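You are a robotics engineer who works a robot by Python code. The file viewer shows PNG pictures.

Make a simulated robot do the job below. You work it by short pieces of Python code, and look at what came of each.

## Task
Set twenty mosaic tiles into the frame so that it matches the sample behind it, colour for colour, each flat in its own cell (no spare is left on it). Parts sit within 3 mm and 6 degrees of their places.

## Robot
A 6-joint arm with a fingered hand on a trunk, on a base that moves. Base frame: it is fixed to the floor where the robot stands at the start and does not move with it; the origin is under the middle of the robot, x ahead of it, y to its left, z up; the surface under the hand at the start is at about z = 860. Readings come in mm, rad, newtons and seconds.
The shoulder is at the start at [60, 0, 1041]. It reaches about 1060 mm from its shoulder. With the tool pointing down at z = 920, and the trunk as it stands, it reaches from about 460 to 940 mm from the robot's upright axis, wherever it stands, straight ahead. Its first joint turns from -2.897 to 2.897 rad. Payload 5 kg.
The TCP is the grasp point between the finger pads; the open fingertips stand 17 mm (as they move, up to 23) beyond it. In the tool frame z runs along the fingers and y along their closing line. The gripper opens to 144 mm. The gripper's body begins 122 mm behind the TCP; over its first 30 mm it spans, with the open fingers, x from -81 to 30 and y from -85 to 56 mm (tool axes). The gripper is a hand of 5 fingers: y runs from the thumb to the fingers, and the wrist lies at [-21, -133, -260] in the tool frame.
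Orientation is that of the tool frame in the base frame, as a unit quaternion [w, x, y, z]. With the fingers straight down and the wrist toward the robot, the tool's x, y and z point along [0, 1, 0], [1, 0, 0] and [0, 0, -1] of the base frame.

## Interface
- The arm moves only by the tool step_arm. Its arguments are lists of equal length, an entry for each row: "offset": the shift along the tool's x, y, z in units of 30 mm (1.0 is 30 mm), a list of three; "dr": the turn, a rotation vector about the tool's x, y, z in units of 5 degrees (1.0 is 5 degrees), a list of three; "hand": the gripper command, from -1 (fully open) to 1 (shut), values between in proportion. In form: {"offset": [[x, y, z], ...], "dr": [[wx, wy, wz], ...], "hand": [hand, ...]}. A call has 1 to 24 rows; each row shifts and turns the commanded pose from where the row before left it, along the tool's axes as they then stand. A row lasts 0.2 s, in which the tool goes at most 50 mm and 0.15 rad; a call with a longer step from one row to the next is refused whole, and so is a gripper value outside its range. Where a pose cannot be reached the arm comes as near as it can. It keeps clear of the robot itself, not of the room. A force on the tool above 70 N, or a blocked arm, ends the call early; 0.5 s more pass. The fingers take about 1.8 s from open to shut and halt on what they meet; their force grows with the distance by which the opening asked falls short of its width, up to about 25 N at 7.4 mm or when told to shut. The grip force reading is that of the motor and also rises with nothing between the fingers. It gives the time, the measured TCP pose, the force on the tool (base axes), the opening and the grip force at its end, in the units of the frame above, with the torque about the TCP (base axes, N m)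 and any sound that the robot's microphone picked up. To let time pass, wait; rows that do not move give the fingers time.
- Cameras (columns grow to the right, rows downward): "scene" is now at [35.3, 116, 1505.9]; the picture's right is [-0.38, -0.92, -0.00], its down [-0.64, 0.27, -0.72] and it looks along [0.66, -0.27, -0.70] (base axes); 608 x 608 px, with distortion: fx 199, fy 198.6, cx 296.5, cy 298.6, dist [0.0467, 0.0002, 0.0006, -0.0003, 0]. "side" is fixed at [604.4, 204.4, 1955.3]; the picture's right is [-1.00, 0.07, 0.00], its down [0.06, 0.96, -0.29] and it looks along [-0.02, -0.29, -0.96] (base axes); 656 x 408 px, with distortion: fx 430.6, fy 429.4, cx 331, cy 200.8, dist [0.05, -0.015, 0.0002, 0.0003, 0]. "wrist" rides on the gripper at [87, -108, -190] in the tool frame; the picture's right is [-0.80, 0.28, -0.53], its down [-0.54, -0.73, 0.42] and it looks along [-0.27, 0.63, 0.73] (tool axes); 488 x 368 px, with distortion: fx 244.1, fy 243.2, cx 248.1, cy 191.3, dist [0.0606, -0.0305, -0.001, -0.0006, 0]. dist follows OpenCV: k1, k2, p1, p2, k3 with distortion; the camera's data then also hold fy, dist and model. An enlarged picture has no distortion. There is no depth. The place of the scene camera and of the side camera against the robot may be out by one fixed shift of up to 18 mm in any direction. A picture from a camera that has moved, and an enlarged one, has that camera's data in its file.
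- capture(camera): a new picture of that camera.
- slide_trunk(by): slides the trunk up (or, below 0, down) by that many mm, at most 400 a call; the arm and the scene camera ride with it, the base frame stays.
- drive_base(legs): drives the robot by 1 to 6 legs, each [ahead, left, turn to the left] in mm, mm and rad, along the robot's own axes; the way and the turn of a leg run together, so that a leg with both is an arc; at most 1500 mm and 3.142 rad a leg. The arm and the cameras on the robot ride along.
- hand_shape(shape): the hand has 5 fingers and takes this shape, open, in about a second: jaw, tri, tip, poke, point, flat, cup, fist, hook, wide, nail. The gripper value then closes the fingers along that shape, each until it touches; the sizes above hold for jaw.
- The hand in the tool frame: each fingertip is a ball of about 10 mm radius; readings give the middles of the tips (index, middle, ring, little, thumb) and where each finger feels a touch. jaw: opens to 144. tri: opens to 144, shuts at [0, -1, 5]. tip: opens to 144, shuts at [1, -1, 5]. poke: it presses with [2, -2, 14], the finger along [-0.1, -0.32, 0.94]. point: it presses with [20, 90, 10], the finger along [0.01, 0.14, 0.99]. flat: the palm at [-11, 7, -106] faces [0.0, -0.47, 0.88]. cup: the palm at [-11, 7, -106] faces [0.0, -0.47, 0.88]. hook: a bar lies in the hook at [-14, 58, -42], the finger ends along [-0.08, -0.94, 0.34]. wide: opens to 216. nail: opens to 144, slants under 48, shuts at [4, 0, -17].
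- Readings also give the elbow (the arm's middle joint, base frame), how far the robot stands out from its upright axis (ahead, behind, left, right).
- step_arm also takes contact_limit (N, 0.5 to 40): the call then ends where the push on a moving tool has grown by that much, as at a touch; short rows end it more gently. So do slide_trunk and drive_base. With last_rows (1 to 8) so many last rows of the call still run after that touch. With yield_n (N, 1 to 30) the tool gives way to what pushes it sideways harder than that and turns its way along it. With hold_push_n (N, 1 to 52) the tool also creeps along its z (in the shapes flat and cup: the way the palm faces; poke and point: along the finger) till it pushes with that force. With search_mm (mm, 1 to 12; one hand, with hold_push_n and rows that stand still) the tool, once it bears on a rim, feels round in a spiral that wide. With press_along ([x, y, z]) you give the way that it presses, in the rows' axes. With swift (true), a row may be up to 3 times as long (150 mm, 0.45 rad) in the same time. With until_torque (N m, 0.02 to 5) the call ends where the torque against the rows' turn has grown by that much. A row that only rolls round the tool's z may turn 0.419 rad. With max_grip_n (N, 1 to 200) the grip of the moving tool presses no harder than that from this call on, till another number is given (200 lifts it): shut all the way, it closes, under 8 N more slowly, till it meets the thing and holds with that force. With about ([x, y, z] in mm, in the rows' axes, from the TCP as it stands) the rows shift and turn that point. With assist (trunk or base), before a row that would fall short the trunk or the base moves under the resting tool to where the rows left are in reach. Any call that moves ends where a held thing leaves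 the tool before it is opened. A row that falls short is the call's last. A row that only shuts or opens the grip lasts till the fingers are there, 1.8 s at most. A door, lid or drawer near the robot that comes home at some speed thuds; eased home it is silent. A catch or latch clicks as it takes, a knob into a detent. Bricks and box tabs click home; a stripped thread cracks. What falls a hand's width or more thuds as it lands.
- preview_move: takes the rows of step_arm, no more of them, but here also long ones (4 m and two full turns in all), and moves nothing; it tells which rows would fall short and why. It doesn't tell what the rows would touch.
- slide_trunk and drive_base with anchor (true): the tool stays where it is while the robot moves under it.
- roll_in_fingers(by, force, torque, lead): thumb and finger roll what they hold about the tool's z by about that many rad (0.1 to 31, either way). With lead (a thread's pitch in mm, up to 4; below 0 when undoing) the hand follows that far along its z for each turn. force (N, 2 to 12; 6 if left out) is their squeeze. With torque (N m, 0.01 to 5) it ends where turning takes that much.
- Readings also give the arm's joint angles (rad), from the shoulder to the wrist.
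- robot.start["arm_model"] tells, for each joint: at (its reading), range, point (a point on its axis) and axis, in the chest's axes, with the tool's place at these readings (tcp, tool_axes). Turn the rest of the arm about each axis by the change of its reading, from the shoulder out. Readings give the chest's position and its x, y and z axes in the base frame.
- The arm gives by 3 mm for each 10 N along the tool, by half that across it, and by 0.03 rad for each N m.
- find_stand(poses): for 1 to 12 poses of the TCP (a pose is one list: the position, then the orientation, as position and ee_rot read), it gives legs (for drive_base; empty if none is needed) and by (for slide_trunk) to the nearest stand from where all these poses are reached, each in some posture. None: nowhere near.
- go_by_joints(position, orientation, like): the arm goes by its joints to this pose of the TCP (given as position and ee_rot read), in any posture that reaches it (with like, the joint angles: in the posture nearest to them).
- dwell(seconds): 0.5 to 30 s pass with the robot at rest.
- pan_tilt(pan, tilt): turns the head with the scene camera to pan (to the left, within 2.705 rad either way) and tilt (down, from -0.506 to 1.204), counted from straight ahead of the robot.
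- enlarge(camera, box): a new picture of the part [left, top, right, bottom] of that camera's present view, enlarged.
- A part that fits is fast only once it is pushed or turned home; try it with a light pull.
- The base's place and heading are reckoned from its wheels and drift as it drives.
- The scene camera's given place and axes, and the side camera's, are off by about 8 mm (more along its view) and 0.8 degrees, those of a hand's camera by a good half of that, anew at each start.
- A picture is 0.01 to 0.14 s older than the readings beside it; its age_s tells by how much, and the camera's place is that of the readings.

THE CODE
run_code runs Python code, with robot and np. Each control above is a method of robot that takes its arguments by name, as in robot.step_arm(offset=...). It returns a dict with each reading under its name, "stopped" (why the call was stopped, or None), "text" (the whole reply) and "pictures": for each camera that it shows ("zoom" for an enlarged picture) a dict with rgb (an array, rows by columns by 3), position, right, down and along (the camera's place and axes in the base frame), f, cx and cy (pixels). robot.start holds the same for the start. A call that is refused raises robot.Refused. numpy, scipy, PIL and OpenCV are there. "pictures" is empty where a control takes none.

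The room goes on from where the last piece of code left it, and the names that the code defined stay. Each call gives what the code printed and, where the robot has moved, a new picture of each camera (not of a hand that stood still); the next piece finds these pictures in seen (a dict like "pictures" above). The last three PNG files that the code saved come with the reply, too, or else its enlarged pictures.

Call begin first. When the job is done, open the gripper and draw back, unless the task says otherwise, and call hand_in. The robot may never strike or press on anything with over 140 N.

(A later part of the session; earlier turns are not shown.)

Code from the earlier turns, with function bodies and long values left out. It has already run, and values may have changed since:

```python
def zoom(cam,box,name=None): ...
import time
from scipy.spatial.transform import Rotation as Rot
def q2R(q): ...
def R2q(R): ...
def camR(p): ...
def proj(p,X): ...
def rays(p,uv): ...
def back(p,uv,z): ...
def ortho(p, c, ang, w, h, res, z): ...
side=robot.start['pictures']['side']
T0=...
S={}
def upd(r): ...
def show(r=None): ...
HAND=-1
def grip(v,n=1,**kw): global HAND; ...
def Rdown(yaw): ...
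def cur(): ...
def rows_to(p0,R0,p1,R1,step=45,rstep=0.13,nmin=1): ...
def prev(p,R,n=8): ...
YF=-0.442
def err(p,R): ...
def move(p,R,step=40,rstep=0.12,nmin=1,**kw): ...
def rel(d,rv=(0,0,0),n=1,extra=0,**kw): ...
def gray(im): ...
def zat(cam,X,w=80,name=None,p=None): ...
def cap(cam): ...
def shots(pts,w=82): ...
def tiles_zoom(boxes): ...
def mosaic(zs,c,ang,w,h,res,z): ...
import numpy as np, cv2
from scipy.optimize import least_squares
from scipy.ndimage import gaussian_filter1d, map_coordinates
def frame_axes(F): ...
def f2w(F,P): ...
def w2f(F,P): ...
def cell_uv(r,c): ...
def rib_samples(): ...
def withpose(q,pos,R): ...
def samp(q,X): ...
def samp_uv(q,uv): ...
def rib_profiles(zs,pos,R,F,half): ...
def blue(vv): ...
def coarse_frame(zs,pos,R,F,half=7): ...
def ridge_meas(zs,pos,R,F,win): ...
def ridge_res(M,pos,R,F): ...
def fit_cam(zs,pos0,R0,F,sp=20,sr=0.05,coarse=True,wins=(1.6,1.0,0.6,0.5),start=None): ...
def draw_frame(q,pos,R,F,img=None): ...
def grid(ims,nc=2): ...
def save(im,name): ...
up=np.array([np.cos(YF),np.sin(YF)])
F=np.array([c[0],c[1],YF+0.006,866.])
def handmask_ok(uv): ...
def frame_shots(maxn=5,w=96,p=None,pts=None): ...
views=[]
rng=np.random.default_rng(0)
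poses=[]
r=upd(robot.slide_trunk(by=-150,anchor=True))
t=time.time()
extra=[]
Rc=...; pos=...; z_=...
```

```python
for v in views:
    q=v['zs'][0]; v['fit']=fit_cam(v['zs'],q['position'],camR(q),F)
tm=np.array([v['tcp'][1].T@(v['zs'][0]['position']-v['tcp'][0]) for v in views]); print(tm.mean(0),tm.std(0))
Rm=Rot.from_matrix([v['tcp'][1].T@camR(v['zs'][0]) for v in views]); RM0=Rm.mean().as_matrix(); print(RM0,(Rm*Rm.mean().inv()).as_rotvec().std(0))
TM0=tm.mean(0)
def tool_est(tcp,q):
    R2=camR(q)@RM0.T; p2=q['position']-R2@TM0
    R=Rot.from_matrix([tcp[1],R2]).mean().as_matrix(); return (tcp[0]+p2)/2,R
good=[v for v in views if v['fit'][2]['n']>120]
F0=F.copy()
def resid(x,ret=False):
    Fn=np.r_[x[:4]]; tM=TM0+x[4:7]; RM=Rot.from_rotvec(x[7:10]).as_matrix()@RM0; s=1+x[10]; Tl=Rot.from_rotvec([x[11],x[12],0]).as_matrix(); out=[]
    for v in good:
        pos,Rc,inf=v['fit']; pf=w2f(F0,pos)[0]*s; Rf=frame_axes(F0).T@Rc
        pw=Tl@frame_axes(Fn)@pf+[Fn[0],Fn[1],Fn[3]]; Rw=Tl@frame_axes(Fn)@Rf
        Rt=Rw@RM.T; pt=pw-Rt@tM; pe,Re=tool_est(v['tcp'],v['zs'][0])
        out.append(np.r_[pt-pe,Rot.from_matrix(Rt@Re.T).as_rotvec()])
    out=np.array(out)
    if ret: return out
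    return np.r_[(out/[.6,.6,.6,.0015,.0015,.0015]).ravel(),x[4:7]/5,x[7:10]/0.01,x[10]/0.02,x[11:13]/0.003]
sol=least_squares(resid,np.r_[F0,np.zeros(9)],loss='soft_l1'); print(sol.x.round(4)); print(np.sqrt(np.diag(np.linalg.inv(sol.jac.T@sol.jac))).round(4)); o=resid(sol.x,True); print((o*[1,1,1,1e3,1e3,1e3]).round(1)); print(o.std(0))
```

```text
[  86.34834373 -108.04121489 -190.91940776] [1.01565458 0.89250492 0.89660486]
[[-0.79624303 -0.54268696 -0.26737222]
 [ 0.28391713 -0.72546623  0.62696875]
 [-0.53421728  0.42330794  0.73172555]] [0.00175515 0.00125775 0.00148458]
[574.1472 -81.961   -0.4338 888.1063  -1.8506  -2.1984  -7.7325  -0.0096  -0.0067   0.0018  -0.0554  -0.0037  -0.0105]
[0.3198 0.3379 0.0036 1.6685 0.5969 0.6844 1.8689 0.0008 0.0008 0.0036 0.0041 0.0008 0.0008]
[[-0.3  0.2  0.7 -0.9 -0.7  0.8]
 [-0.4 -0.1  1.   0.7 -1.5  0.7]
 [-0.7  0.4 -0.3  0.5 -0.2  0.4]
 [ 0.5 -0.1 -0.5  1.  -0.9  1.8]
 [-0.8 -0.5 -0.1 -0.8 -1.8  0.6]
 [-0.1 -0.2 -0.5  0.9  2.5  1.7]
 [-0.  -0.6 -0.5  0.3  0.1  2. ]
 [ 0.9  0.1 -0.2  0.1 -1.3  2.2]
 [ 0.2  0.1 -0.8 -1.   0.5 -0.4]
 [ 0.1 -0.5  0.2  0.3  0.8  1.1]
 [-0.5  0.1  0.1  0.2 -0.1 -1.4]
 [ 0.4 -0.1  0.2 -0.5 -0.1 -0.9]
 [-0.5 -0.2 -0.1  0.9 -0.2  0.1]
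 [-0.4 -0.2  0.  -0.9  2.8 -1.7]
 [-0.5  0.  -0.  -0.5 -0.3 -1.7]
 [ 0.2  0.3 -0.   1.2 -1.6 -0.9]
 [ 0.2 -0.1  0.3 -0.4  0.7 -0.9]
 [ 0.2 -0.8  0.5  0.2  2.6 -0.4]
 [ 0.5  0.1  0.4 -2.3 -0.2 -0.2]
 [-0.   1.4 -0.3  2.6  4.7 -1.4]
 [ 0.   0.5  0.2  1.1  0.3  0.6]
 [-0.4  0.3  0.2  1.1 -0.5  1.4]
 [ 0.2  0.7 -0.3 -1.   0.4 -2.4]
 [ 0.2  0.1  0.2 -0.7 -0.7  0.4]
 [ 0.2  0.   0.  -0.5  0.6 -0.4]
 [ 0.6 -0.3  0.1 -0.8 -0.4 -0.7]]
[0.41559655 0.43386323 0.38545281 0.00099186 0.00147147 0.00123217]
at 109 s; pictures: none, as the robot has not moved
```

```python
from scipy.sparse import lil_matrix
x0=sol.x.copy()
def bundle(free_f,tiltsig=0.003):
    data=[]
    for v in good:
        M=v['fit'][2]['M']; e=v['fit'][2]['e']; M=M[np.abs(e)<0.2]; data.append((M[:,:3]/M[:,2:3],M[:,3]/np.where(M[:,4]==0,40.4,16.4),M[:,4].astype(int),*tool_est(v['tcp'],v['zs'][0])))
    NG=18
    def res(x):
        Fn=x[:4]; tM=TM0+x[4:7]; RM=Rot.from_rotvec(x[7:10]).as_matrix()@RM0; pit=x[10:12]; Tl=Rot.from_rotvec([x[12],x[13],0]).as_matrix(); A=Tl@frame_axes(Fn); out=[]
        for k,(d,val,ax,pe,Re) in enumerate(data):
            y=x[NG+6*k:NG+6*k+6]; Rt=Rot.from_rotvec(y[3:]).as_matrix()@Re; pt=pe+y[:3]
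            c=A.T@(pt+Rt@tM-[Fn[0],Fn[1],Fn[3]]); dd=d*[1+x[14],1+x[14]+x[17],1]+[x[15],x[16],0]; dw=dd@(A.T@Rt@RM).T
            P=c+dw*(-c[2]/dw[:,2])[:,None]
            out+=[(P[np.arange(len(d)),ax]-val*pit[ax])/0.12,y[:3]/0.5,y[3:]/0.0012]
        sf=free_f
        return np.concatenate(out+[x[4:7]/4,x[7:10]/0.01,x[12:14]/tiltsig,x[14:18]/(np.array([0.02,0.02,0.02,0.005]) if sf else 1e-5)])
    xi=np.r_[x0[:10],38.2,15.5,x0[11:13],0,0,0,0,np.zeros(6*len(data))]
    s=least_squares(res,xi,x_scale='jac',method='lm'); sd=np.sqrt(np.diag(np.linalg.inv(s.jac.T@s.jac)))
    print('cost',s.cost,len(s.fun)); print(s.x[:NG].round(4)); print(sd[:NG].round(4)); print(s.x[NG:].reshape(-1,6).std(0))
    return s
t=time.time(); s1=bundle(False); s2=bundle(True); print(time.time()-t)
```

```text
cost 201.53714054856394 5382
[574.2705 -81.8488  -0.434  887.5321  -1.6534  -0.8277  -6.4179  -0.0066  -0.0069   0.0022  37.9746  15.4772   0.0004  -0.0017   0.      -0.       0.       0.    ]
[0.2287 0.2291 0.0029 1.1443 0.4711 0.4879 1.27   0.0007 0.0008 0.0029 0.1161 0.0475 0.0008 0.0009 0.     0.     0.     0.    ]
[0.42578687 0.44308993 0.36537543 0.00051984 0.00055733 0.00075874]
cost 190.77386372929544 5382
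[574.2606 -81.8456  -0.4339 887.4968  -1.4519  -0.8321  -6.4459  -0.0082  -0.0086   0.0021  37.9679  15.4695  -0.0004  -0.0015   0.0006  -0.0016   0.0012  -0.0001]
[0.229  0.2315 0.0031 1.1463 0.7192 0.5521 1.2784 0.0023 0.0013 0.003  0.1465 0.06   0.0009 0.0009 0.0024 0.0024 0.0015 0.0013]
[0.42191382 0.43926269 0.36799741 0.00051909 0.00059524 0.00073674]
3.2846641540527344
at 109 s; pictures: none, as the robot has not moved
```

```python
x=s1.x; F=x[:4].copy(); TM=TM0+x[4:7]; RM=Rot.from_rotvec(x[7:10]).as_matrix()@RM0; PX,PY=38.0,15.49
print(F,TM)
def cal(q):
    pe,Re=tool_est(cur(),q); return pe+Re@TM, Re@RM
def cam2tool(pos,R):
    Rt=R@RM.T; return pos-Rt@TM,Rt
def toolcam(q): return withpose(q,TM,RM)   # picture posed in the tool frame
move([640,60,960],Rdown(YF)); 
def tipview(v):
    grip(v,3); q=zoom('wrist',[200,195,290,285]); im=q['rgb'].copy(); qt=toolcam(q)
    for k in (0,4):
        X=np.array(S['fingertips'][k]); uv=proj(qt,X)[0]; d=(X-TM)@RM[:,2]
        cv2.circle(im,tuple(int(a*16) for a in uv),int(16*q['f']*10/d),(255,0,0),1,cv2.LINE_AA,4); cv2.circle(im,tuple(int(a*16) for a in uv),30,(255,0,0),1,cv2.LINE_AA,4)
    print(v,S['finger_gap'],S['fingertips'][0],S['fingertips'][4]); return q,im
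tv=[tipview(v) for v in (0.6,0.72,0.85,1.0)]
save(grid([t[1] for t in tv]),'a.png')
```

```text
[574.2704912  -81.84882717  -0.4340076  887.53206038] [  84.69489699 -108.86888732 -197.33732009]
0.6 27.4 [3.4, 24.6, -16.2] [2.5, -25.2, -18.0]
0.72 19.5 [4.0, 21.4, -16.0] [3.4, -21.6, -18.3]
0.85 9.9 [3.9, 14.5, -16.4] [3.1, -17.1, -17.9]
1.0 0.2 [5.9, 6.5, -16.6] [2.6, -7.3, -19.7]
at 116 s; pictures: scene, wrist, side, a.png
```

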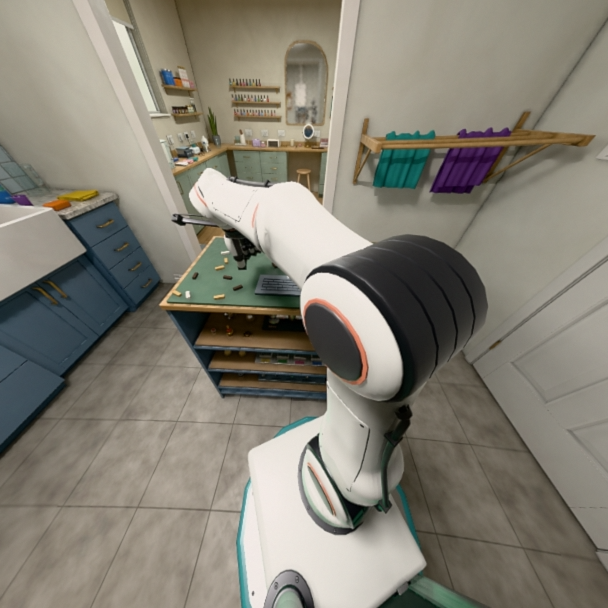

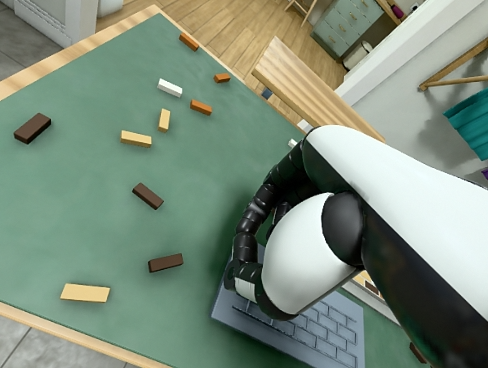

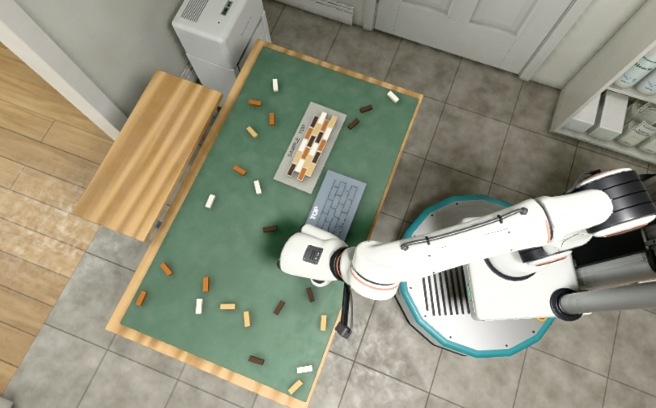

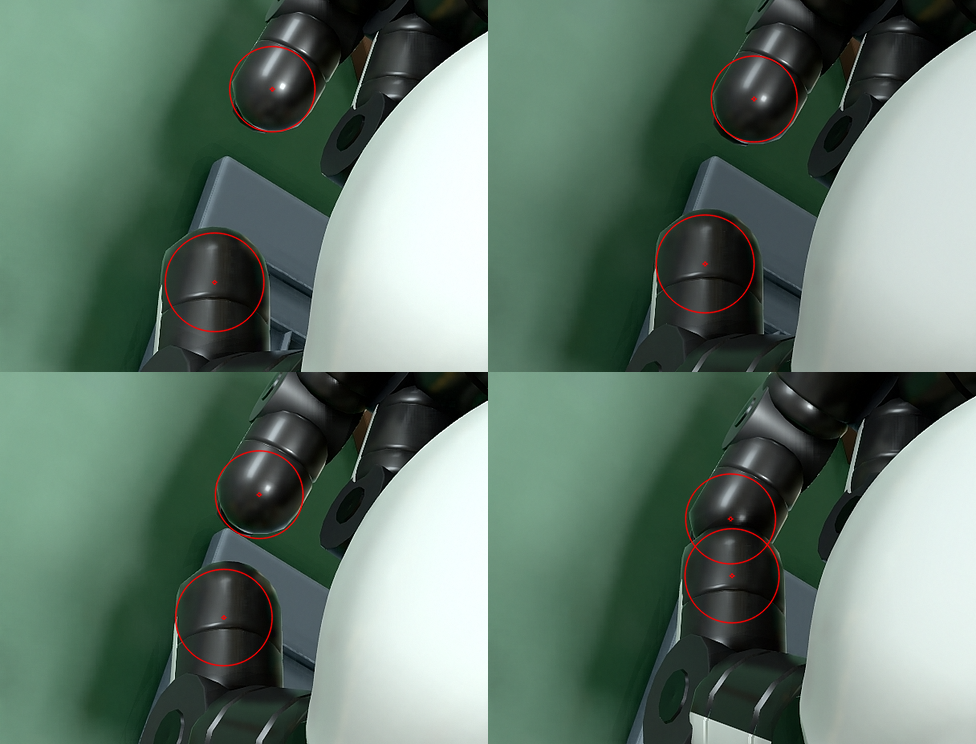

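```python
grip(0.84,2)
for P,yaw in [([480,60,1250],1.45),([520,60,1200],1.45),([480,0,1250],-1.75),([520,0,1200],-1.75)]:
    print(P,yaw,prev(P,Rdown(yaw),16)['text'][:400])
```

```text
[480, 60, 1250] 1.45 would fall short: row 16 (row 16: joint 5 at its end (1 is at the shoulder); short by 11.0 mm and 0.052 rad; the last pose is in reach with the trunk moved by 50.0 mm; with assist the robot looks for a place from which the rows are in reach)
fingertips at the last pose, as now bent (base frame): [[477.0, 78.0, 1265.0], [490.0, 54.0, 1317.0], [514.0, 47.0, 1327.0], [529.0, 43.0, 1337.0], [474.0, 45
[520, 60, 1200] 1.45 every row is in reach
fingertips at the last pose, as now bent (base frame): [[517.0, 78.0, 1215.0], [530.0, 54.0, 1267.0], [553.0, 48.0, 1277.0], [569.0, 44.0, 1287.0], [514.0, 45.0, 1217.0]]
[480, 0, 1250] -1.75 would fall short: row 13, 14, 15, 16 (row 13: joint 5 at its end (1 is at the shoulder); short by 7.0 mm and 0.035 rad; the last pose is in reach with the trunk moved by 150.0 mm; with assist the robot looks for a place from which the rows are in reach)
fingertips at the last pose, as now bent (base frame): [[480.0, -15.0, 1265.0], [468.0, 9.0, 1317.0], [445.0, 18.0, 1327.0], [430.0, 22.0, 1337.0]
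[520, 0, 1200] -1.75 would fall short: row 14, 15, 16 (row 14: joint 5 at its end (1 is at the shoulder); short by 5.0 mm and 0.017 rad; the last pose is in reach with the trunk moved by 100.0 mm; with assist the robot looks for a place from which the rows are in reach)
fingertips at the last pose, as now bent (base frame): [[520.0, -15.0, 1215.0], [508.0, 10.0, 1267.0], [485.0, 18.0, 1277.0], [470.0, 23.0, 1287.0], [
at 118 s; pictures: scene, wrist, side
```

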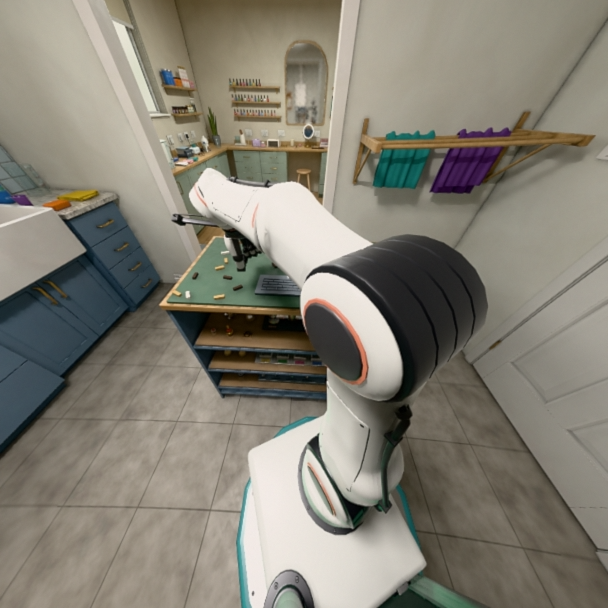

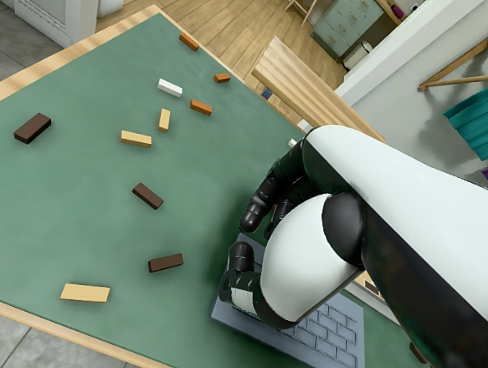

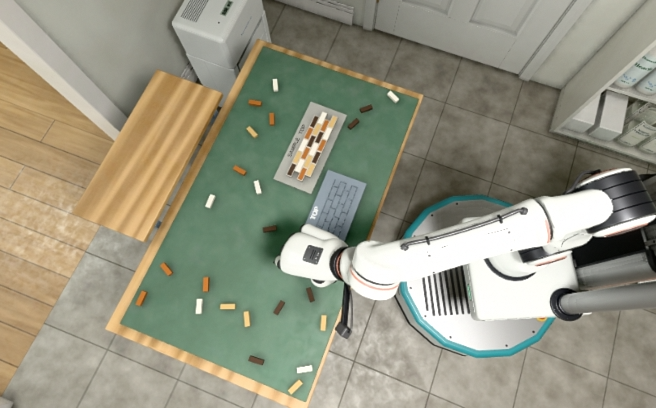

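```python
move([560,60,1100],Rdown(0.3))
Rt=Rdown(1.45)
for a in (0.35,0.25,0.15,0):
    Rt=Rdown(1.45)@Rot.from_rotvec([0,a,0]).as_matrix()
    ok='every row' in prev([480,60,1150],Rt,16)['text']; print(a,Rt[:,0].round(2),ok)
    if ok: break
move([480,60,1150],Rt); grip(HAND,2); show()
upd(robot.pan_tilt(pan=-0.1,tilt=0.4))
p=cap('scene'); X=cur()[0]+cur()[1]@[3,0,-20]; q=zat('scene',X,50,'a.png',p); print(q['f'],q['rgb'].shape,np.linalg.norm(X-p['position']),cur()[1].T@(p['position']-X))
```

```text
0.35 [-0.93  0.11  0.34] False
0.25 [-0.96  0.12  0.25] True
{'stopped': None, 'position': [481.5, 60.3, 1149.1], 'ee_rot': [-0.125, 0.06, 0.99, 0.007], 'force': [-0.3, 0.0, 0.6], 'finger_gap': 11.8, 'finger_force': 0.0} tips [4.7, 16.1, -15.6] [2.8, -16.7, -17.6]
2418.5 (608, 608, 3) 488.5648738639727 [ 474.15321992   32.3987168  -113.24611767]
at 124 s; pictures: scene, wrist, side, a.png
```

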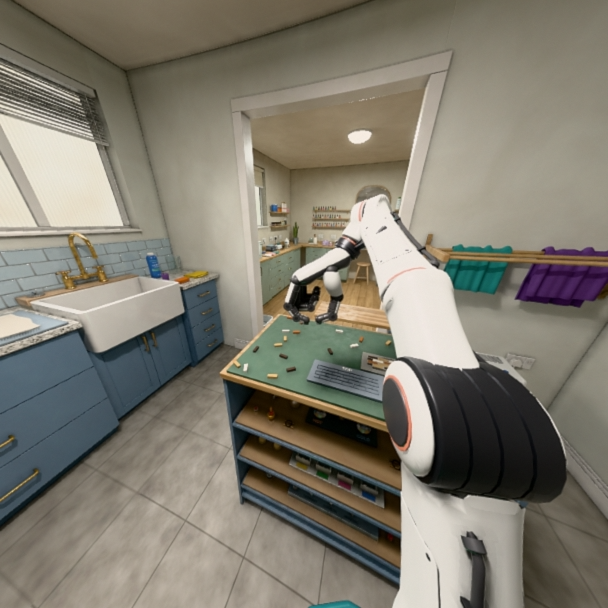

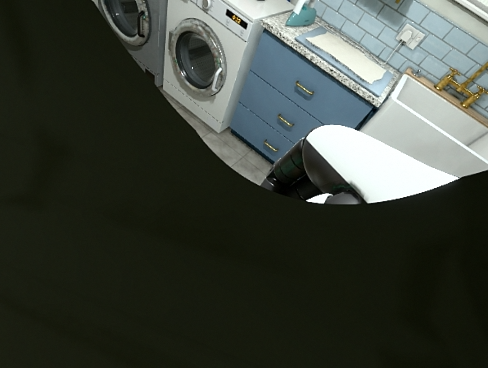

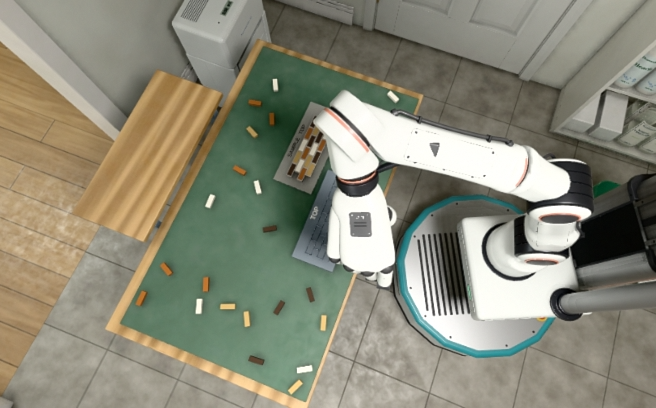

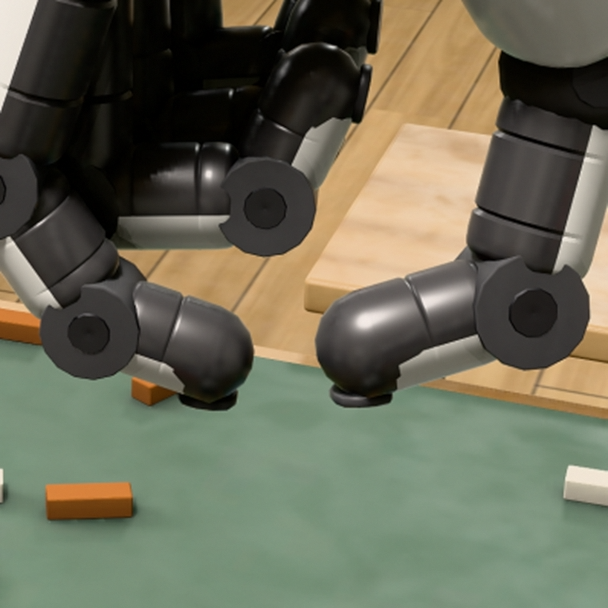

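```python
move([560,60,1100],Rdown(0.3)); upd(robot.pan_tilt(pan=-0.15,tilt=0.7))
lib2=r'''
from scipy.optimize import minimize
DIM=np.array([34.,11.5,9.5]); BEV=0.7; ZT=880.
SG=np.array([[a,b,c] for a in(-1,1) for b in(-1,1) for c in(-1,1)],float)
EDG=[(i,j) for i in range(8) for j in range(i+1,8) if np.abs(SG[i]-SG[j]).sum()==2]
def Rz(a): return Rot.from_rotvec([0,0,a]).as_matrix()
def sil_edges(cam,c,R,dim):
    l=R.T@(cam-c); out=[]
    for i,j in EDG:
        ax=[k for k in range(3) if SG[i,k]==SG[j,k]]; vis=[l[k]*SG[i,k]>dim[k]/2-BEV for k in ax]
        if vis[0]!=vis[1]: out.append((i,j))
    return out
def corners(c,R,dim,b=0): return c+(SG*(dim/2-b))@R.T
def greenish(im):
    f=im.astype(np.float32); return ((f[...,1]-f[...,0])/(f[...,1]+f[...,0]+6)>0.055)
def tile_like(v,col):
    r,g,b=v[...,0],v[...,1],v[...,2]; m=(r+g+b)/3
    if col=='W': return (m>105)&((g-r)/(g+r)<0.06)&((b-r)/(b+r)<0.05)
    if col=='B': return (r>g-1)&(r-b>3)&(m<130)
    return (r>g+2)&(r-b>25)
def tile_meas(q,c,R,dim,win,col,occ=None):
    cam=q['position']; C=corners(c,R,dim,BEV); cu=proj(q,c)[0]; H,W=q['rgb'].shape[:2]; out=[]
    s=np.arange(-win-5,win+5.01,0.5); mid=np.abs(s)<=win
    for i,j in sil_edges(cam,c,R,dim):
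        a,b=proj(q,C[[i,j]]); L=np.linalg.norm(b-a)
        if L<14: continue
        t=(b-a)/L; n=np.array([t[1],-t[0]]); n*=np.sign(n@((a+b)/2-cu))
        for d in np.linspace(5,L-5,max(2,int(L/7))):
            lam=d/L; X=C[i]*(1-lam)+C[j]*lam; dep=(X-cam)@q['along']; u0=proj(q,X)[0]+n*BEV*q['f']/dep
            if occ is not None and occ(u0): continue
            uv=u0+s[:,None,None]*n+np.arange(-2.5,2.6,1)[None,:,None]*t
            if uv.min()<1 or uv[...,0].max()>W-2 or uv[...,1].max()>H-2: continue
            v=samp_uv(q,uv).mean(1); v2=np.sqrt(v+8)*16
            y=v2.mean(1); ch=np.stack([y*0.6,(v2[:,0]-v2[:,1])*2.0,(v2[:,2]-v2[:,1])*1.0],1)
            g=np.linalg.norm(gaussian_filter1d(ch,2.0,axis=0,order=1),axis=1)
            tl=tile_like(v,col); ins=np.roll(gaussian_filter1d(tl*1.,1.5),6); outs=np.roll(gaussian_filter1d(tl*1.,1.5),-7)
            sc=g*mid*(ins>0.5)*(1-0.8*outs); k=int(sc.argmax())
            if sc[k]<0.8 or not(g[k]>=g[k-1] and g[k]>=g[k+1]): continue
            o=s[k]+0.25*(g[k-1]-g[k+1])/(g[k-1]-2*g[k]+g[k+1]-1e-9)
            out.append((i,j,*(u0+o*n),*n,*v[min(k+8,len(s)-1)]))
    return np.array(out).reshape(-1,9)
def tile_res(q,M,c,R,dim,bev=None):
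    bev=BEV if bev is None else bev
    C=corners(c,R,dim,bev)-q['position']; a=C[M[:,0].astype(int)]; b=C[M[:,1].astype(int)]; Rc=camR(q)
    d=np.c_[(M[:,2]-q['cx'])/q['f'],(M[:,3]-q['cy'])/q['f'],np.ones(len(M))]@Rc.T
    n=np.cross(b-a,d); n/=np.linalg.norm(n,axis=1)[:,None]; n*=np.sign((n*(np.c_[M[:,4:6],np.zeros(len(M))]@Rc.T)).sum(1))[:,None]
    return -(a*n).sum(1)-bev      # mm by which the seen edge lies outside the model
def fit_tile(qs,pose,x0,col,prior=None,wins=(10,5,3,2.5),occ=None,dimf=None):
    x=np.array(x0,float); dimf=dimf or (lambda x:DIM)
    for win in wins:
        Ms=[tile_meas(q,*pose(x),dimf(x),win,col,occ and occ(q)) for q in qs]; n=sum(map(len,Ms))
        if n<8: return x,dict(n=n,rms=9,Ms=Ms,tot=n)
        raw=lambda x:np.concatenate([tile_res(q,M,*pose(x),dimf(x)) for q,M in zip(qs,Ms) if len(M)])
        w=np.ones(n)
        for it in range(4):
            sol=least_squares(lambda x:np.r_[w*raw(x)/0.1,prior(x) if prior else []],x,x_scale='jac'); x=sol.x; e=raw(x); w=1/(1+(e/max(0.15,win*0.1*0.6**it))**2)**0.75
    inl=np.abs(e)<0.3
    return x,dict(n=int(inl.sum()),tot=n,rms=float(np.sqrt(np.mean(e[inl]**2))) if inl.any() else 9,Ms=Ms,e=e,sd=np.sqrt(np.diag(np.linalg.pinv(sol.jac.T@sol.jac))))
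def draw_tile(q,c,R,dim=None,M=None,im=None,color=(255,0,255)):
    dim=DIM if dim is None else dim; im=q['rgb'].copy() if im is None else im; uv=proj(q,corners(c,R,dim,0.2)); l=R.T@(q['position']-c)
    for i,j in EDG:
        if any(l[k]*SG[i,k]>dim[k]/2 for k in range(3) if SG[i,k]==SG[j,k]) and np.abs(uv).max()<5000:
            cv2.line(im,tuple(int(k*16) for k in uv[i]),tuple(int(k*16) for k in uv[j]),color,1,cv2.LINE_AA,4)
    if M is not None:
        for m in M: cv2.circle(im,(int(m[2]*16),int(m[3]*16)),20,(0,255,255),-1,cv2.LINE_AA,4)
    return im
def blob_tile(q,X,col,z=None):
    z=ZT if z is None else z
    f=cv2.GaussianBlur(q['rgb'],(0,0),1.0).astype(np.float32); m=(~greenish(f)&tile_like(f,col)).astype(np.uint8); m=cv2.morphologyEx(m,cv2.MORPH_OPEN,np.ones((3,3),np.uint8)); m=cv2.morphologyEx(m,cv2.MORPH_CLOSE,np.ones((5,5),np.uint8))
    n,lab,st,cen=cv2.connectedComponentsWithStats(m); u=proj(q,X)[0]; sc=q['f']/((X-q['position'])@q['along'])
    ks=[k for k in range(1,n) if 120*sc*sc<st[k,4]<1100*sc*sc]; k=min(ks,key=lambda k:np.linalg.norm(cen[k]-u)); m=(lab==k).astype(np.uint8)
    yy,xx=np.nonzero(m); P=back(q,np.c_[xx,yy][::3],z+DIM[2]/2)[:,:2]; c=P.mean(0); w,v=np.linalg.eigh(np.cov(P.T)); a=np.arctan2(v[1,1],v[0,1])
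    def cost(x):
        h=cv2.convexHull(proj(q,corners(np.array([x[0],x[1],z+DIM[2]/2]),Rz(x[2]/15),DIM,0.2)).astype(np.float32)); k=np.zeros_like(m); cv2.fillConvexPoly(k,(h*16).astype(np.int32),1,cv2.LINE_8,4); return (k!=m).sum()
    x0=np.array([c[0],c[1],a*15]); s=minimize(cost,x0,method='Nelder-Mead',options=dict(initial_simplex=np.vstack([x0,x0+np.eye(3)*1.5]),xatol=0.03,fatol=3))
    return np.array([s.x[0],s.x[1],s.x[2]/15]),s.fun/m.sum()
def calq(q): return withpose(q,*cal(q))
'''
exec(lib2)
# side camera offset from the frame corners
Xs=back(side,[(310,294)],885)[0]; Fs=back(side,[(329,170),(366,183),(332,271),(293,255)],885).mean(0); print(Xs,Fs)
X=Xs+np.r_[F[:2]-Fs[:2],0]
tq=[]
for yaw,z in [(-0.43,915),(0.3,915),(0.8,925),(-1.0,915)]:
    R=Rdown(yaw); P=X+R@[-35,-5,0]; P[2]=z
    move(P+[0,0,20],R); move(P,R); grip(HAND,2); q=calq(zat('wrist',X,80)); b,cst=blob_tile(q,X,'B'); print(b,cst); X[:2]=b[:2]; tq.append((q,b))
save(grid([draw_tile(q,np.r_[b[:2],ZT+DIM[2]/2],Rz(b[2])) for q,b in tq]),'a.png')
```

```text
[649.80233505 117.25848463 885.        ] [587.73323376 -69.00624227 885.        ]
[635.8827477  105.6228771    1.83475415] 0.03443095029422812
[634.06514739 102.26090922   1.82259979] 0.0354740412809751
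[634.52033248 100.76784684   1.83032746] 0.03404597132970835
[637.69170176 105.99890839   1.83066868] 0.03929182572067921
at 142 s; pictures: scene, wrist, side, a.png
```

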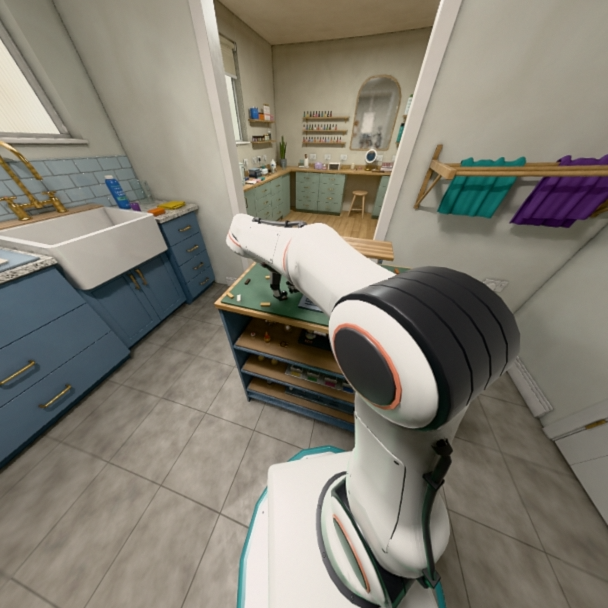

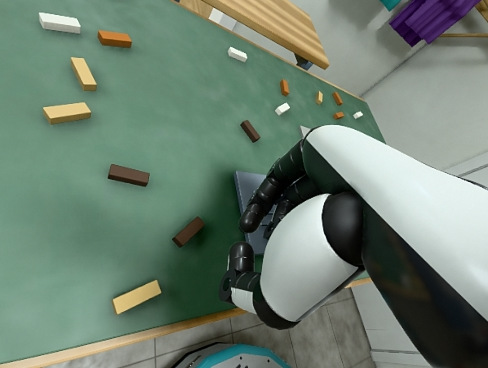

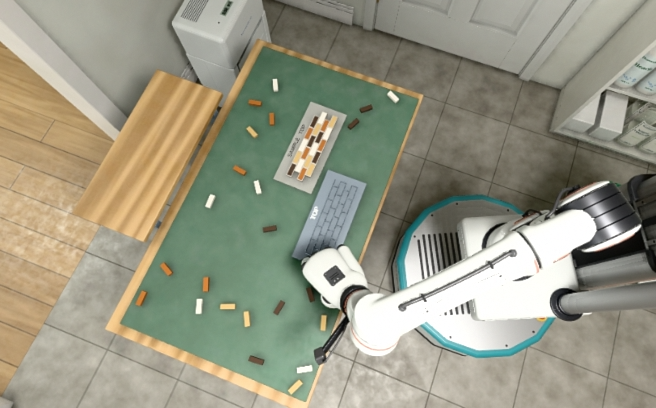

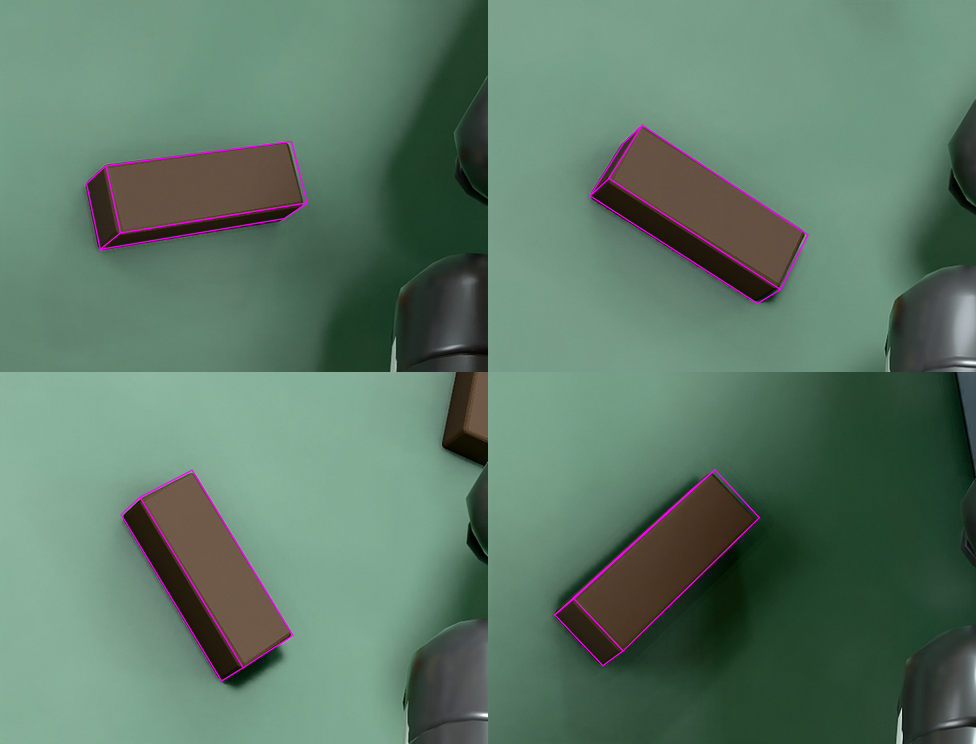

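```python
Ms=[]
for q,b in tq:
    x,inf=fit_tile([q],lambda x:(np.array([x[0],x[1],ZT+x[5]/2]),Rz(x[2])),np.r_[b,DIM],'B',dimf=lambda x:x[3:6],prior=lambda x:(x[3:]-DIM)/1.0); print(x.round(2),inf['n'],inf['tot'],inf['rms']); Ms.append(inf['Ms'][0])
def rr(x):
    out=[]
    for k,(q,b) in enumerate(tq):
        d=x[7+4*k:11+4*k]; out+=[tile_res(q,Ms[k],x[:3]+d[:3],Rz(x[3]+d[3]),x[4:7])/0.1,d[:3]/0.6,d[3:]/0.002]
    return np.concatenate(out)
s=least_squares(rr,np.r_[635,103,885,1.83,DIM,np.zeros(16)],loss='soft_l1',x_scale='jac'); print(s.x.round(2),np.sqrt(np.diag(np.linalg.inv(s.jac.T@s.jac)))[:7].round(2),s.cost)
x=s.x
save(grid([draw_tile(q,x[:3]+x[7+4*k:10+4*k],Rz(x[3]),x[4:7],Ms[k]) for k,(q,b) in enumerate(tq)]),'a.png')
```

```text
[635.7  106.05   1.83  33.41  11.55   9.56] 72 72 0.005330746785730603
[633.88 102.54   1.83  33.39  11.5    9.75] 75 75 0.01122642590564467
[634.45 100.59   1.83  33.41  11.45   9.76] 72 72 0.017490420311309433
[637.62 106.52   1.83  33.18  11.7    9.77] 73 73 0.018902701312387044
[638.59 102.29 876.4    1.83  34.64  12.08   9.71   0.27   0.29  -0.1    0.    -0.29  -0.26   0.13   0.     0.2   -0.03  -0.19   0.    -0.18   0.     0.16  -0.  ] [0.49 0.37 1.01 0.   0.14 0.05 0.07] 12.66838793756095
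at 142 s; pictures: a.png
```

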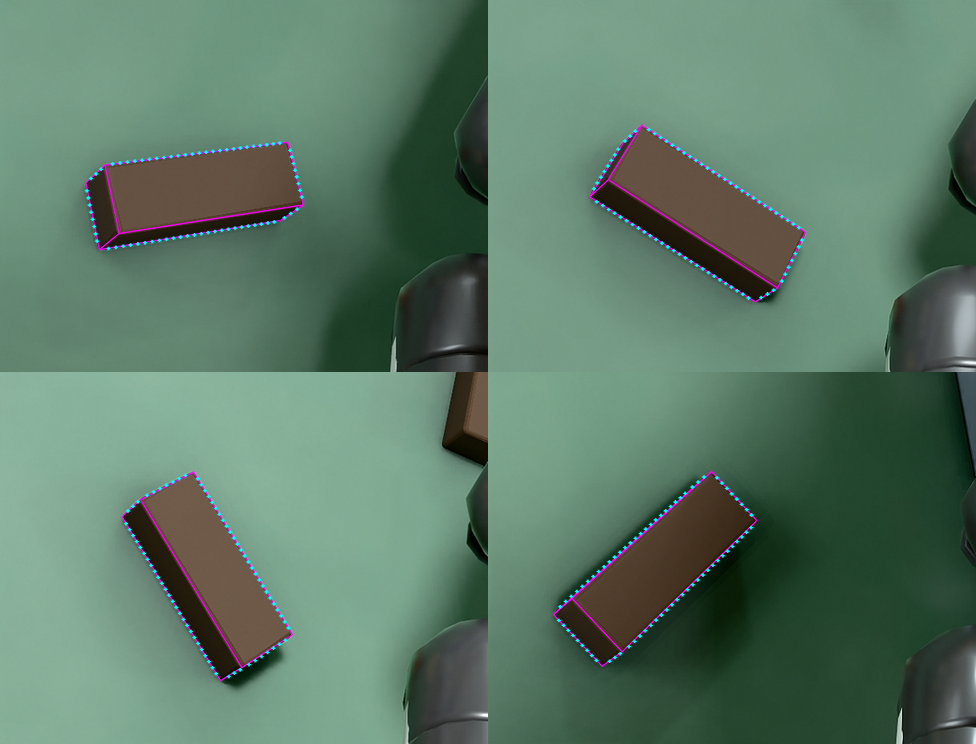

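```python
for bev in (0.4,0.7,1.0,1.3):
    BEV=bev; s=least_squares(rr,np.r_[635,103,885,1.83,DIM,np.zeros(16)],loss='soft_l1',x_scale='jac'); print(bev,s.x[:7].round(2),s.cost)
BEV=0.7; DIM=np.array([34.5,12.03,9.68]); ZT=871.6
def see_tile(X,col,name=None,w=80,yaw=None):
    q=calq(zat('wrist',X,w))
    if yaw is None: b,cst=blob_tile(q,X,col)
    else: b=np.r_[X[:2],yaw]
    x,inf=fit_tile([q],lambda x:(x[:3],Rz(x[3])),[b[0],b[1],ZT+DIM[2]/2,b[2]],col,prior=lambda x:[(x[2]-ZT-DIM[2]/2)/3])
    inf['q']=q
    if name: save(draw_tile(q,x[:3],Rz(x[3]),None,inf['Ms'][0]),name)
    return x,inf
X=np.array([638.6,102.3,876.4]); R=Rdown(1.83-np.pi/2); P=X+R@[-42,0,0]
print(P, w2f(F,P))
```

```text
0.4 [638.6  102.29 876.41   1.83  34.6   12.05   9.32] 21.46984354255821
0.7 [638.59 102.29 876.4    1.83  34.64  12.08   9.71] 12.66838793756095
1.0 [638.59 102.28 876.38   1.83  34.7   12.12  10.07] 8.477766652829242
1.3 [638.59 102.27 876.35   1.83  34.75  12.16  10.44] 9.812110222194416
[649.36505815  61.70303554 876.4       ] [[-161.8208868     7.76735918  -11.13206038]]
at 142 s; pictures: none, as the robot has not moved
```

```python
BEV=1.0; DIM=np.array([34.55,12.06,10.02]); ZT=872.0
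TILES=[]
for k,v in T0.items():
    for uv in v:
        X=back(side,[uv],880)[0]
        q=zoom('side',[uv[0]-30,uv[1]-19,uv[0]+30,uv[1]+19]) if False else None
        TILES.append(dict(col=k,X=np.r_[X[:2]+[-11,-14.5],877],uv=uv))
# yaw of each tile from the start picture
big={**side,'rgb':cv2.resize(side['rgb'],None,fx=4,fy=4,interpolation=cv2.INTER_CUBIC),'f':side['f']*4,'fy':side['fy']*4,'cx':side['cx']*4+1.5,'cy':side['cy']*4+1.5}
for i,T in enumerate(TILES):
    try:
        b,c=blob_tile(big,back(side,[T['uv']],880)[0],T['col'],875); T['X'][:2]=b[:2]+[-11,-14.5]; T['yaw']=b[2]
    except Exception as e: c=str(e); T['yaw']=None
    print(i,T['col'],T['X'].round(1),T['yaw'],c)
```

```text
<string>:18: RuntimeWarning: invalid value encountered in divide
0 W [ 707.2 -484.8  877. ] 1.578691031452844 0.14272644098810613
1 W [ 473.8 -524.8  877. ] 1.6317101729233214 0.3248136315228967
2 W [ 762.9 -183.2  877. ] 1.7384604845881886 0.15278838808250572
3 W [ 886.3 -152.7  877. ] 1.2028216925210022 0.10959836623553437
4 W [908.1 111.7 877. ] 1.5253069724840123 0.1422924901185771
5 W [661.3 271.1 877. ] -3.1073485280270527 0.24834941594718132
6 O [ 765.6 -432.5  877. ] 2.8904889845432336 0.11981914091936699
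7 O [ 720.2 -379.9  877. ] 1.5528359554909268 0.16832504145936983
8 O [ 809.5 -233.7  877. ] 2.5967261784165627 0.15300146412884333
9 O [990.6  16.4 877. ] 2.2449703581086493 0.16587677725118483
10 O [1046.8   82.8  877. ] 1.1742183957244807 0.15121698601760747
11 O [893.1  60.3 877. ] 1.5615384362507008 0.16771608471665714
12 Y [ 775.2 -343.5  877. ] 2.258027083121721 0.10968379446640317
13 Y [839.2 117.3 877. ] 3.1030639836433584 0.11838440111420613
14 Y [793.7 149.4 877. ] 1.658867442570647 0.07671418873048201
15 Y [611.1 170.8 877. ] 1.4529444742357538 0.11167146974063401
16 Y [683.9 306.5 877. ] -2.4692539987132256 0.10752019888129273
17 B [ 457.6 -393.7  877. ] -2.7663942488924147 0.3882783882783883
18 B [ 496.7 -350.3  877. ] -2.4226252826527666 0.35910224438902744
19 B [733.5 -68.3 877. ] -2.9616929554422646 0.3055848261327713
20 B [639.5 102.6 877. ] 1.8227202983148678 0.1843137254901961
21 B [716.5 129.  877. ] 0.9482407041114229 0.2235734331150608
22 B [772.8 243.8 877. ] 2.8196485176966233 0.2086038961038961
at 142 s; pictures: none, as the robot has not moved
```

```python
a,b=back(side,[(387,91),(398,101)],880); TILES[1]['X'][:2]=(a+b)[:2]/2+[-11,-14.5]; TILES[1]['yaw']=float(np.arctan2(*(b-a)[1::-1])); print(TILES[1])
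def wrap(a,m=np.pi): return (a+m/2)%m-m/2
def goto(P,R,tol=1.2,n=3,**kw):
    r=move(P,R,**kw)
    for i in range(n):
        if r['stopped']: break
        e,a=err(P,R)
        if np.abs(e).max()<tol and np.abs(a).max()<0.006: break
        r=move(P,R,**kw)
    return r
T=TILES[19]; R=Rdown(-0.43); P=T['X']+R@[-45,0,0]; print(P,w2f(F,P))
grip(0.72,2)
move(np.r_[cur()[0][:2],940],cur()[1]); move(np.r_[P[:2],940],R); goto(np.r_[P[:2],890],R)
x,inf=see_tile(T['X'],'B','a.png'); print(x,inf['n'],inf['rms'],inf['sd']); show()
```

```text
{'col': 'W', 'X': array([ 379.87255006, -427.39499106,  877.        ]), 'uv': (392, 96), 'yaw': 2.2567744554078977}
[ 714.7826056  -109.22418463  877.        ] [[-34.24945226 138.99654496 -10.53206038]]
[734.2753683  -69.33243695 878.01318492  -3.00545421] 78 0.017487568988079995 [0.08710855 0.08584625 0.21864519 0.0015329 ]
{'stopped': None, 'position': [716.5, -109.2, 892.3], 'ee_rot': [-0.001, 0.84, 0.542, -0.001], 'force': [-0.1, 0.3, 0.5], 'finger_gap': 17.6, 'finger_force': 0.0} tips [4.5, 19.9, -15.6] [2.6, -20.7, -18.1]
at 149 s; pictures: scene, wrist, side, a.png
```

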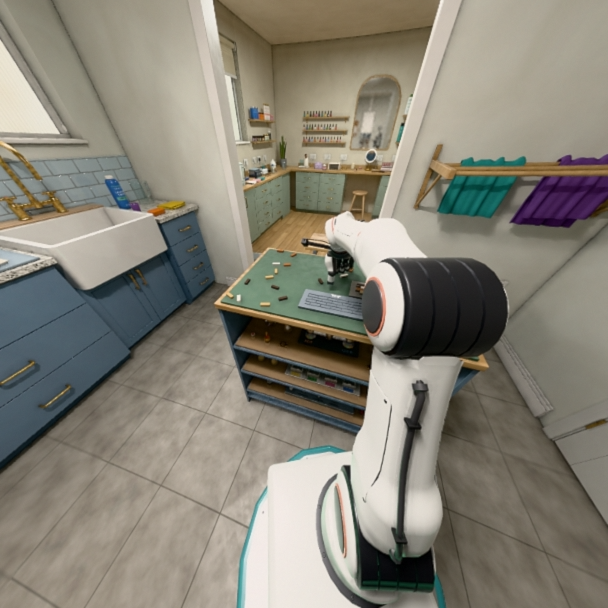

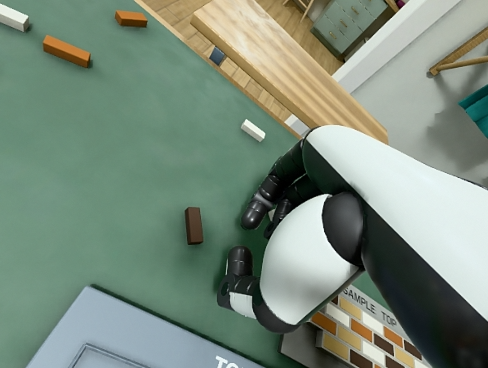

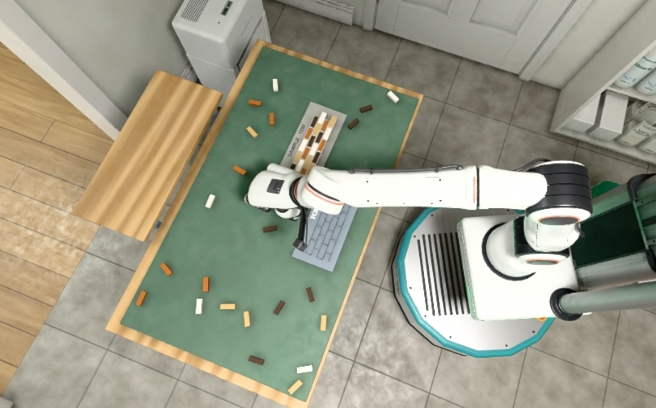

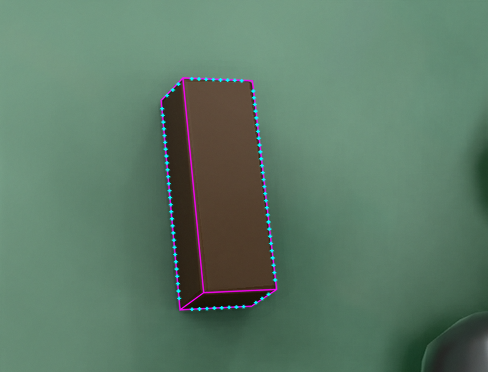

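```python
def tile_in_tool(x,q):
    pt,Rt=cam2tool(q['position'],camR(q)); return Rt.T@(x[:3]-pt), wrap(x[3]-np.arctan2(Rt[1,0],Rt[0,0]))
T['X']=x[:3].copy(); T['yaw']=x[3]
rel([0,0,-17],n=3,extra=2,contact_limit=4)
for i in range(14):
    r=rel([0,0,-0.8],extra=4)
    x,inf=see_tile(T['X'],'B',yaw=T['yaw']); print(r['position'],r['mean force'],x.round(2),tile_in_tool(x,inf['q'])[0].round(2),inf['n'],r['fingertips'][0],r['fingertips'][4],[k for k in r if 'touch' in k])
    if r['mean force'][2]>2.5: break
print(r['text']); zoom('wrist',[180,195,290,285],'a.png')
```

```text
[716.6, -108.7, 873.1] [-0.11, -0.21, -0.25] [734.44 -69.27 877.56  -3.  ] [43.28  0.32 -4.59] 85 [4.5, 19.9, -15.6] [2.6, -20.7, -18.1] []
[716.4, -108.0, 872.6] [0.27, -0.31, 0.1] [733.86 -68.65 877.04  -3.01] [43.99  0.11 -4.72] 85 [4.5, 19.9, -15.6] [2.6, -20.7, -18.1] []
[716.5, -108.9, 871.7] [-0.19, 0.04, 0.18] [734.65 -69.71 877.32  -3.01] [43.67  0.22 -5.76] 85 [4.5, 19.9, -15.6] [2.6, -20.7, -18.1] []
[715.4, -110.6, 870.0] [0.37, -0.14, 0.13] [734.19 -69.77 876.97  -3.01] [43.99  0.19 -7.63] 86 [4.5, 19.9, -15.6] [2.6, -20.7, -18.1] []
[715.5, -110.4, 870.0] [-0.16, 0.07, 0.06] [734.16 -69.76 877.12  -3.01] [43.73  0.18 -7.82] 85 [4.5, 19.9, -15.6] [2.6, -20.7, -18.1] []
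[715.9, -108.5, 869.1] [0.47, -0.21, 0.23] [733.65 -68.9  877.18  -3.01] [43.43  0.23 -8.9 ] 85 [4.5, 19.9, -15.6] [2.6, -20.7, -18.1] []
[716.0, -108.2, 867.6] [-0.35, 0.08, 0.11] [734.14 -69.04 877.36  -3.  ] [43.12  0.3  -9.95] 85 [4.5, 19.9, -15.6] [2.6, -20.7, -18.1] []
[715.4, -108.6, 866.6] [-0.12, -0.19, 0.31] [733.79 -69.05 877.46  -3.01] [ 43.52   0.13 -10.55] 86 [4.1, 21.7, -16.3] [2.6, -20.7, -18.1] []
[715.5, -108.2, 866.1] [0.49, -0.32, 1.43] [733.79 -68.67 876.77  -3.01] [ 43.     0.21 -11.01] 86 [4.2, 20.2, -15.8] [2.6, -20.7, -18.1] ['touch']
[716.7, -108.3, 866.6] [0.16, -0.41, 2.65] [734.39 -68.81 877.15  -3.01] [ 42.83   0.34 -11.15] 86 [4.2, 20.2, -15.8] [2.6, -20.7, -18.1] ['touch']
clock: 161.8
position: [716.7, -108.3, 866.6]
ee_rot: [0.0, 0.84, 0.542, 0.0]
force: [0.5, -0.4, 2.9]
mean force: [0.16, -0.41, 2.65]
torque: [0.0, -0.03, -0.02]
finger_gap: 20.5
finger_force: 0.0
shape: nail
fingertips: [[4.2, 20.2, -15.8], [-12.5, -5.8, -67.2], [-36.3, -9.9, -77.4], [-52.5, -12.4, -88.7], [2.6, -20.7, -18.1]]
touch: [[8.7, 13.8, -6.2], -, -, -, -]
joint angles: [0.136, 0.26, 0.0, 1.637, -0.485, 0.742, 0.278]
elbow: [188.0, -15.7, 1223.0]
joints allow a turn about the tool's z of: [1.745, -2.094]
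trunk travel left (down, up): [-300.0, 290.0]
robot x, y, heading: [-1.2, 3.8, -0.006]
stands out: [795.0, 319.0, 319.0, 319.0]
chest position: [-0.1, -0.4, 890.6]
chest axes: [[1.0, 0.0, -0.001], [0.0, 1.0, -0.0002], [0.001, 0.0002, 1.0]]
head pan, tilt: [-0.152, 0.7]
at 162 s; pictures: scene, wrist, side, a.png
```

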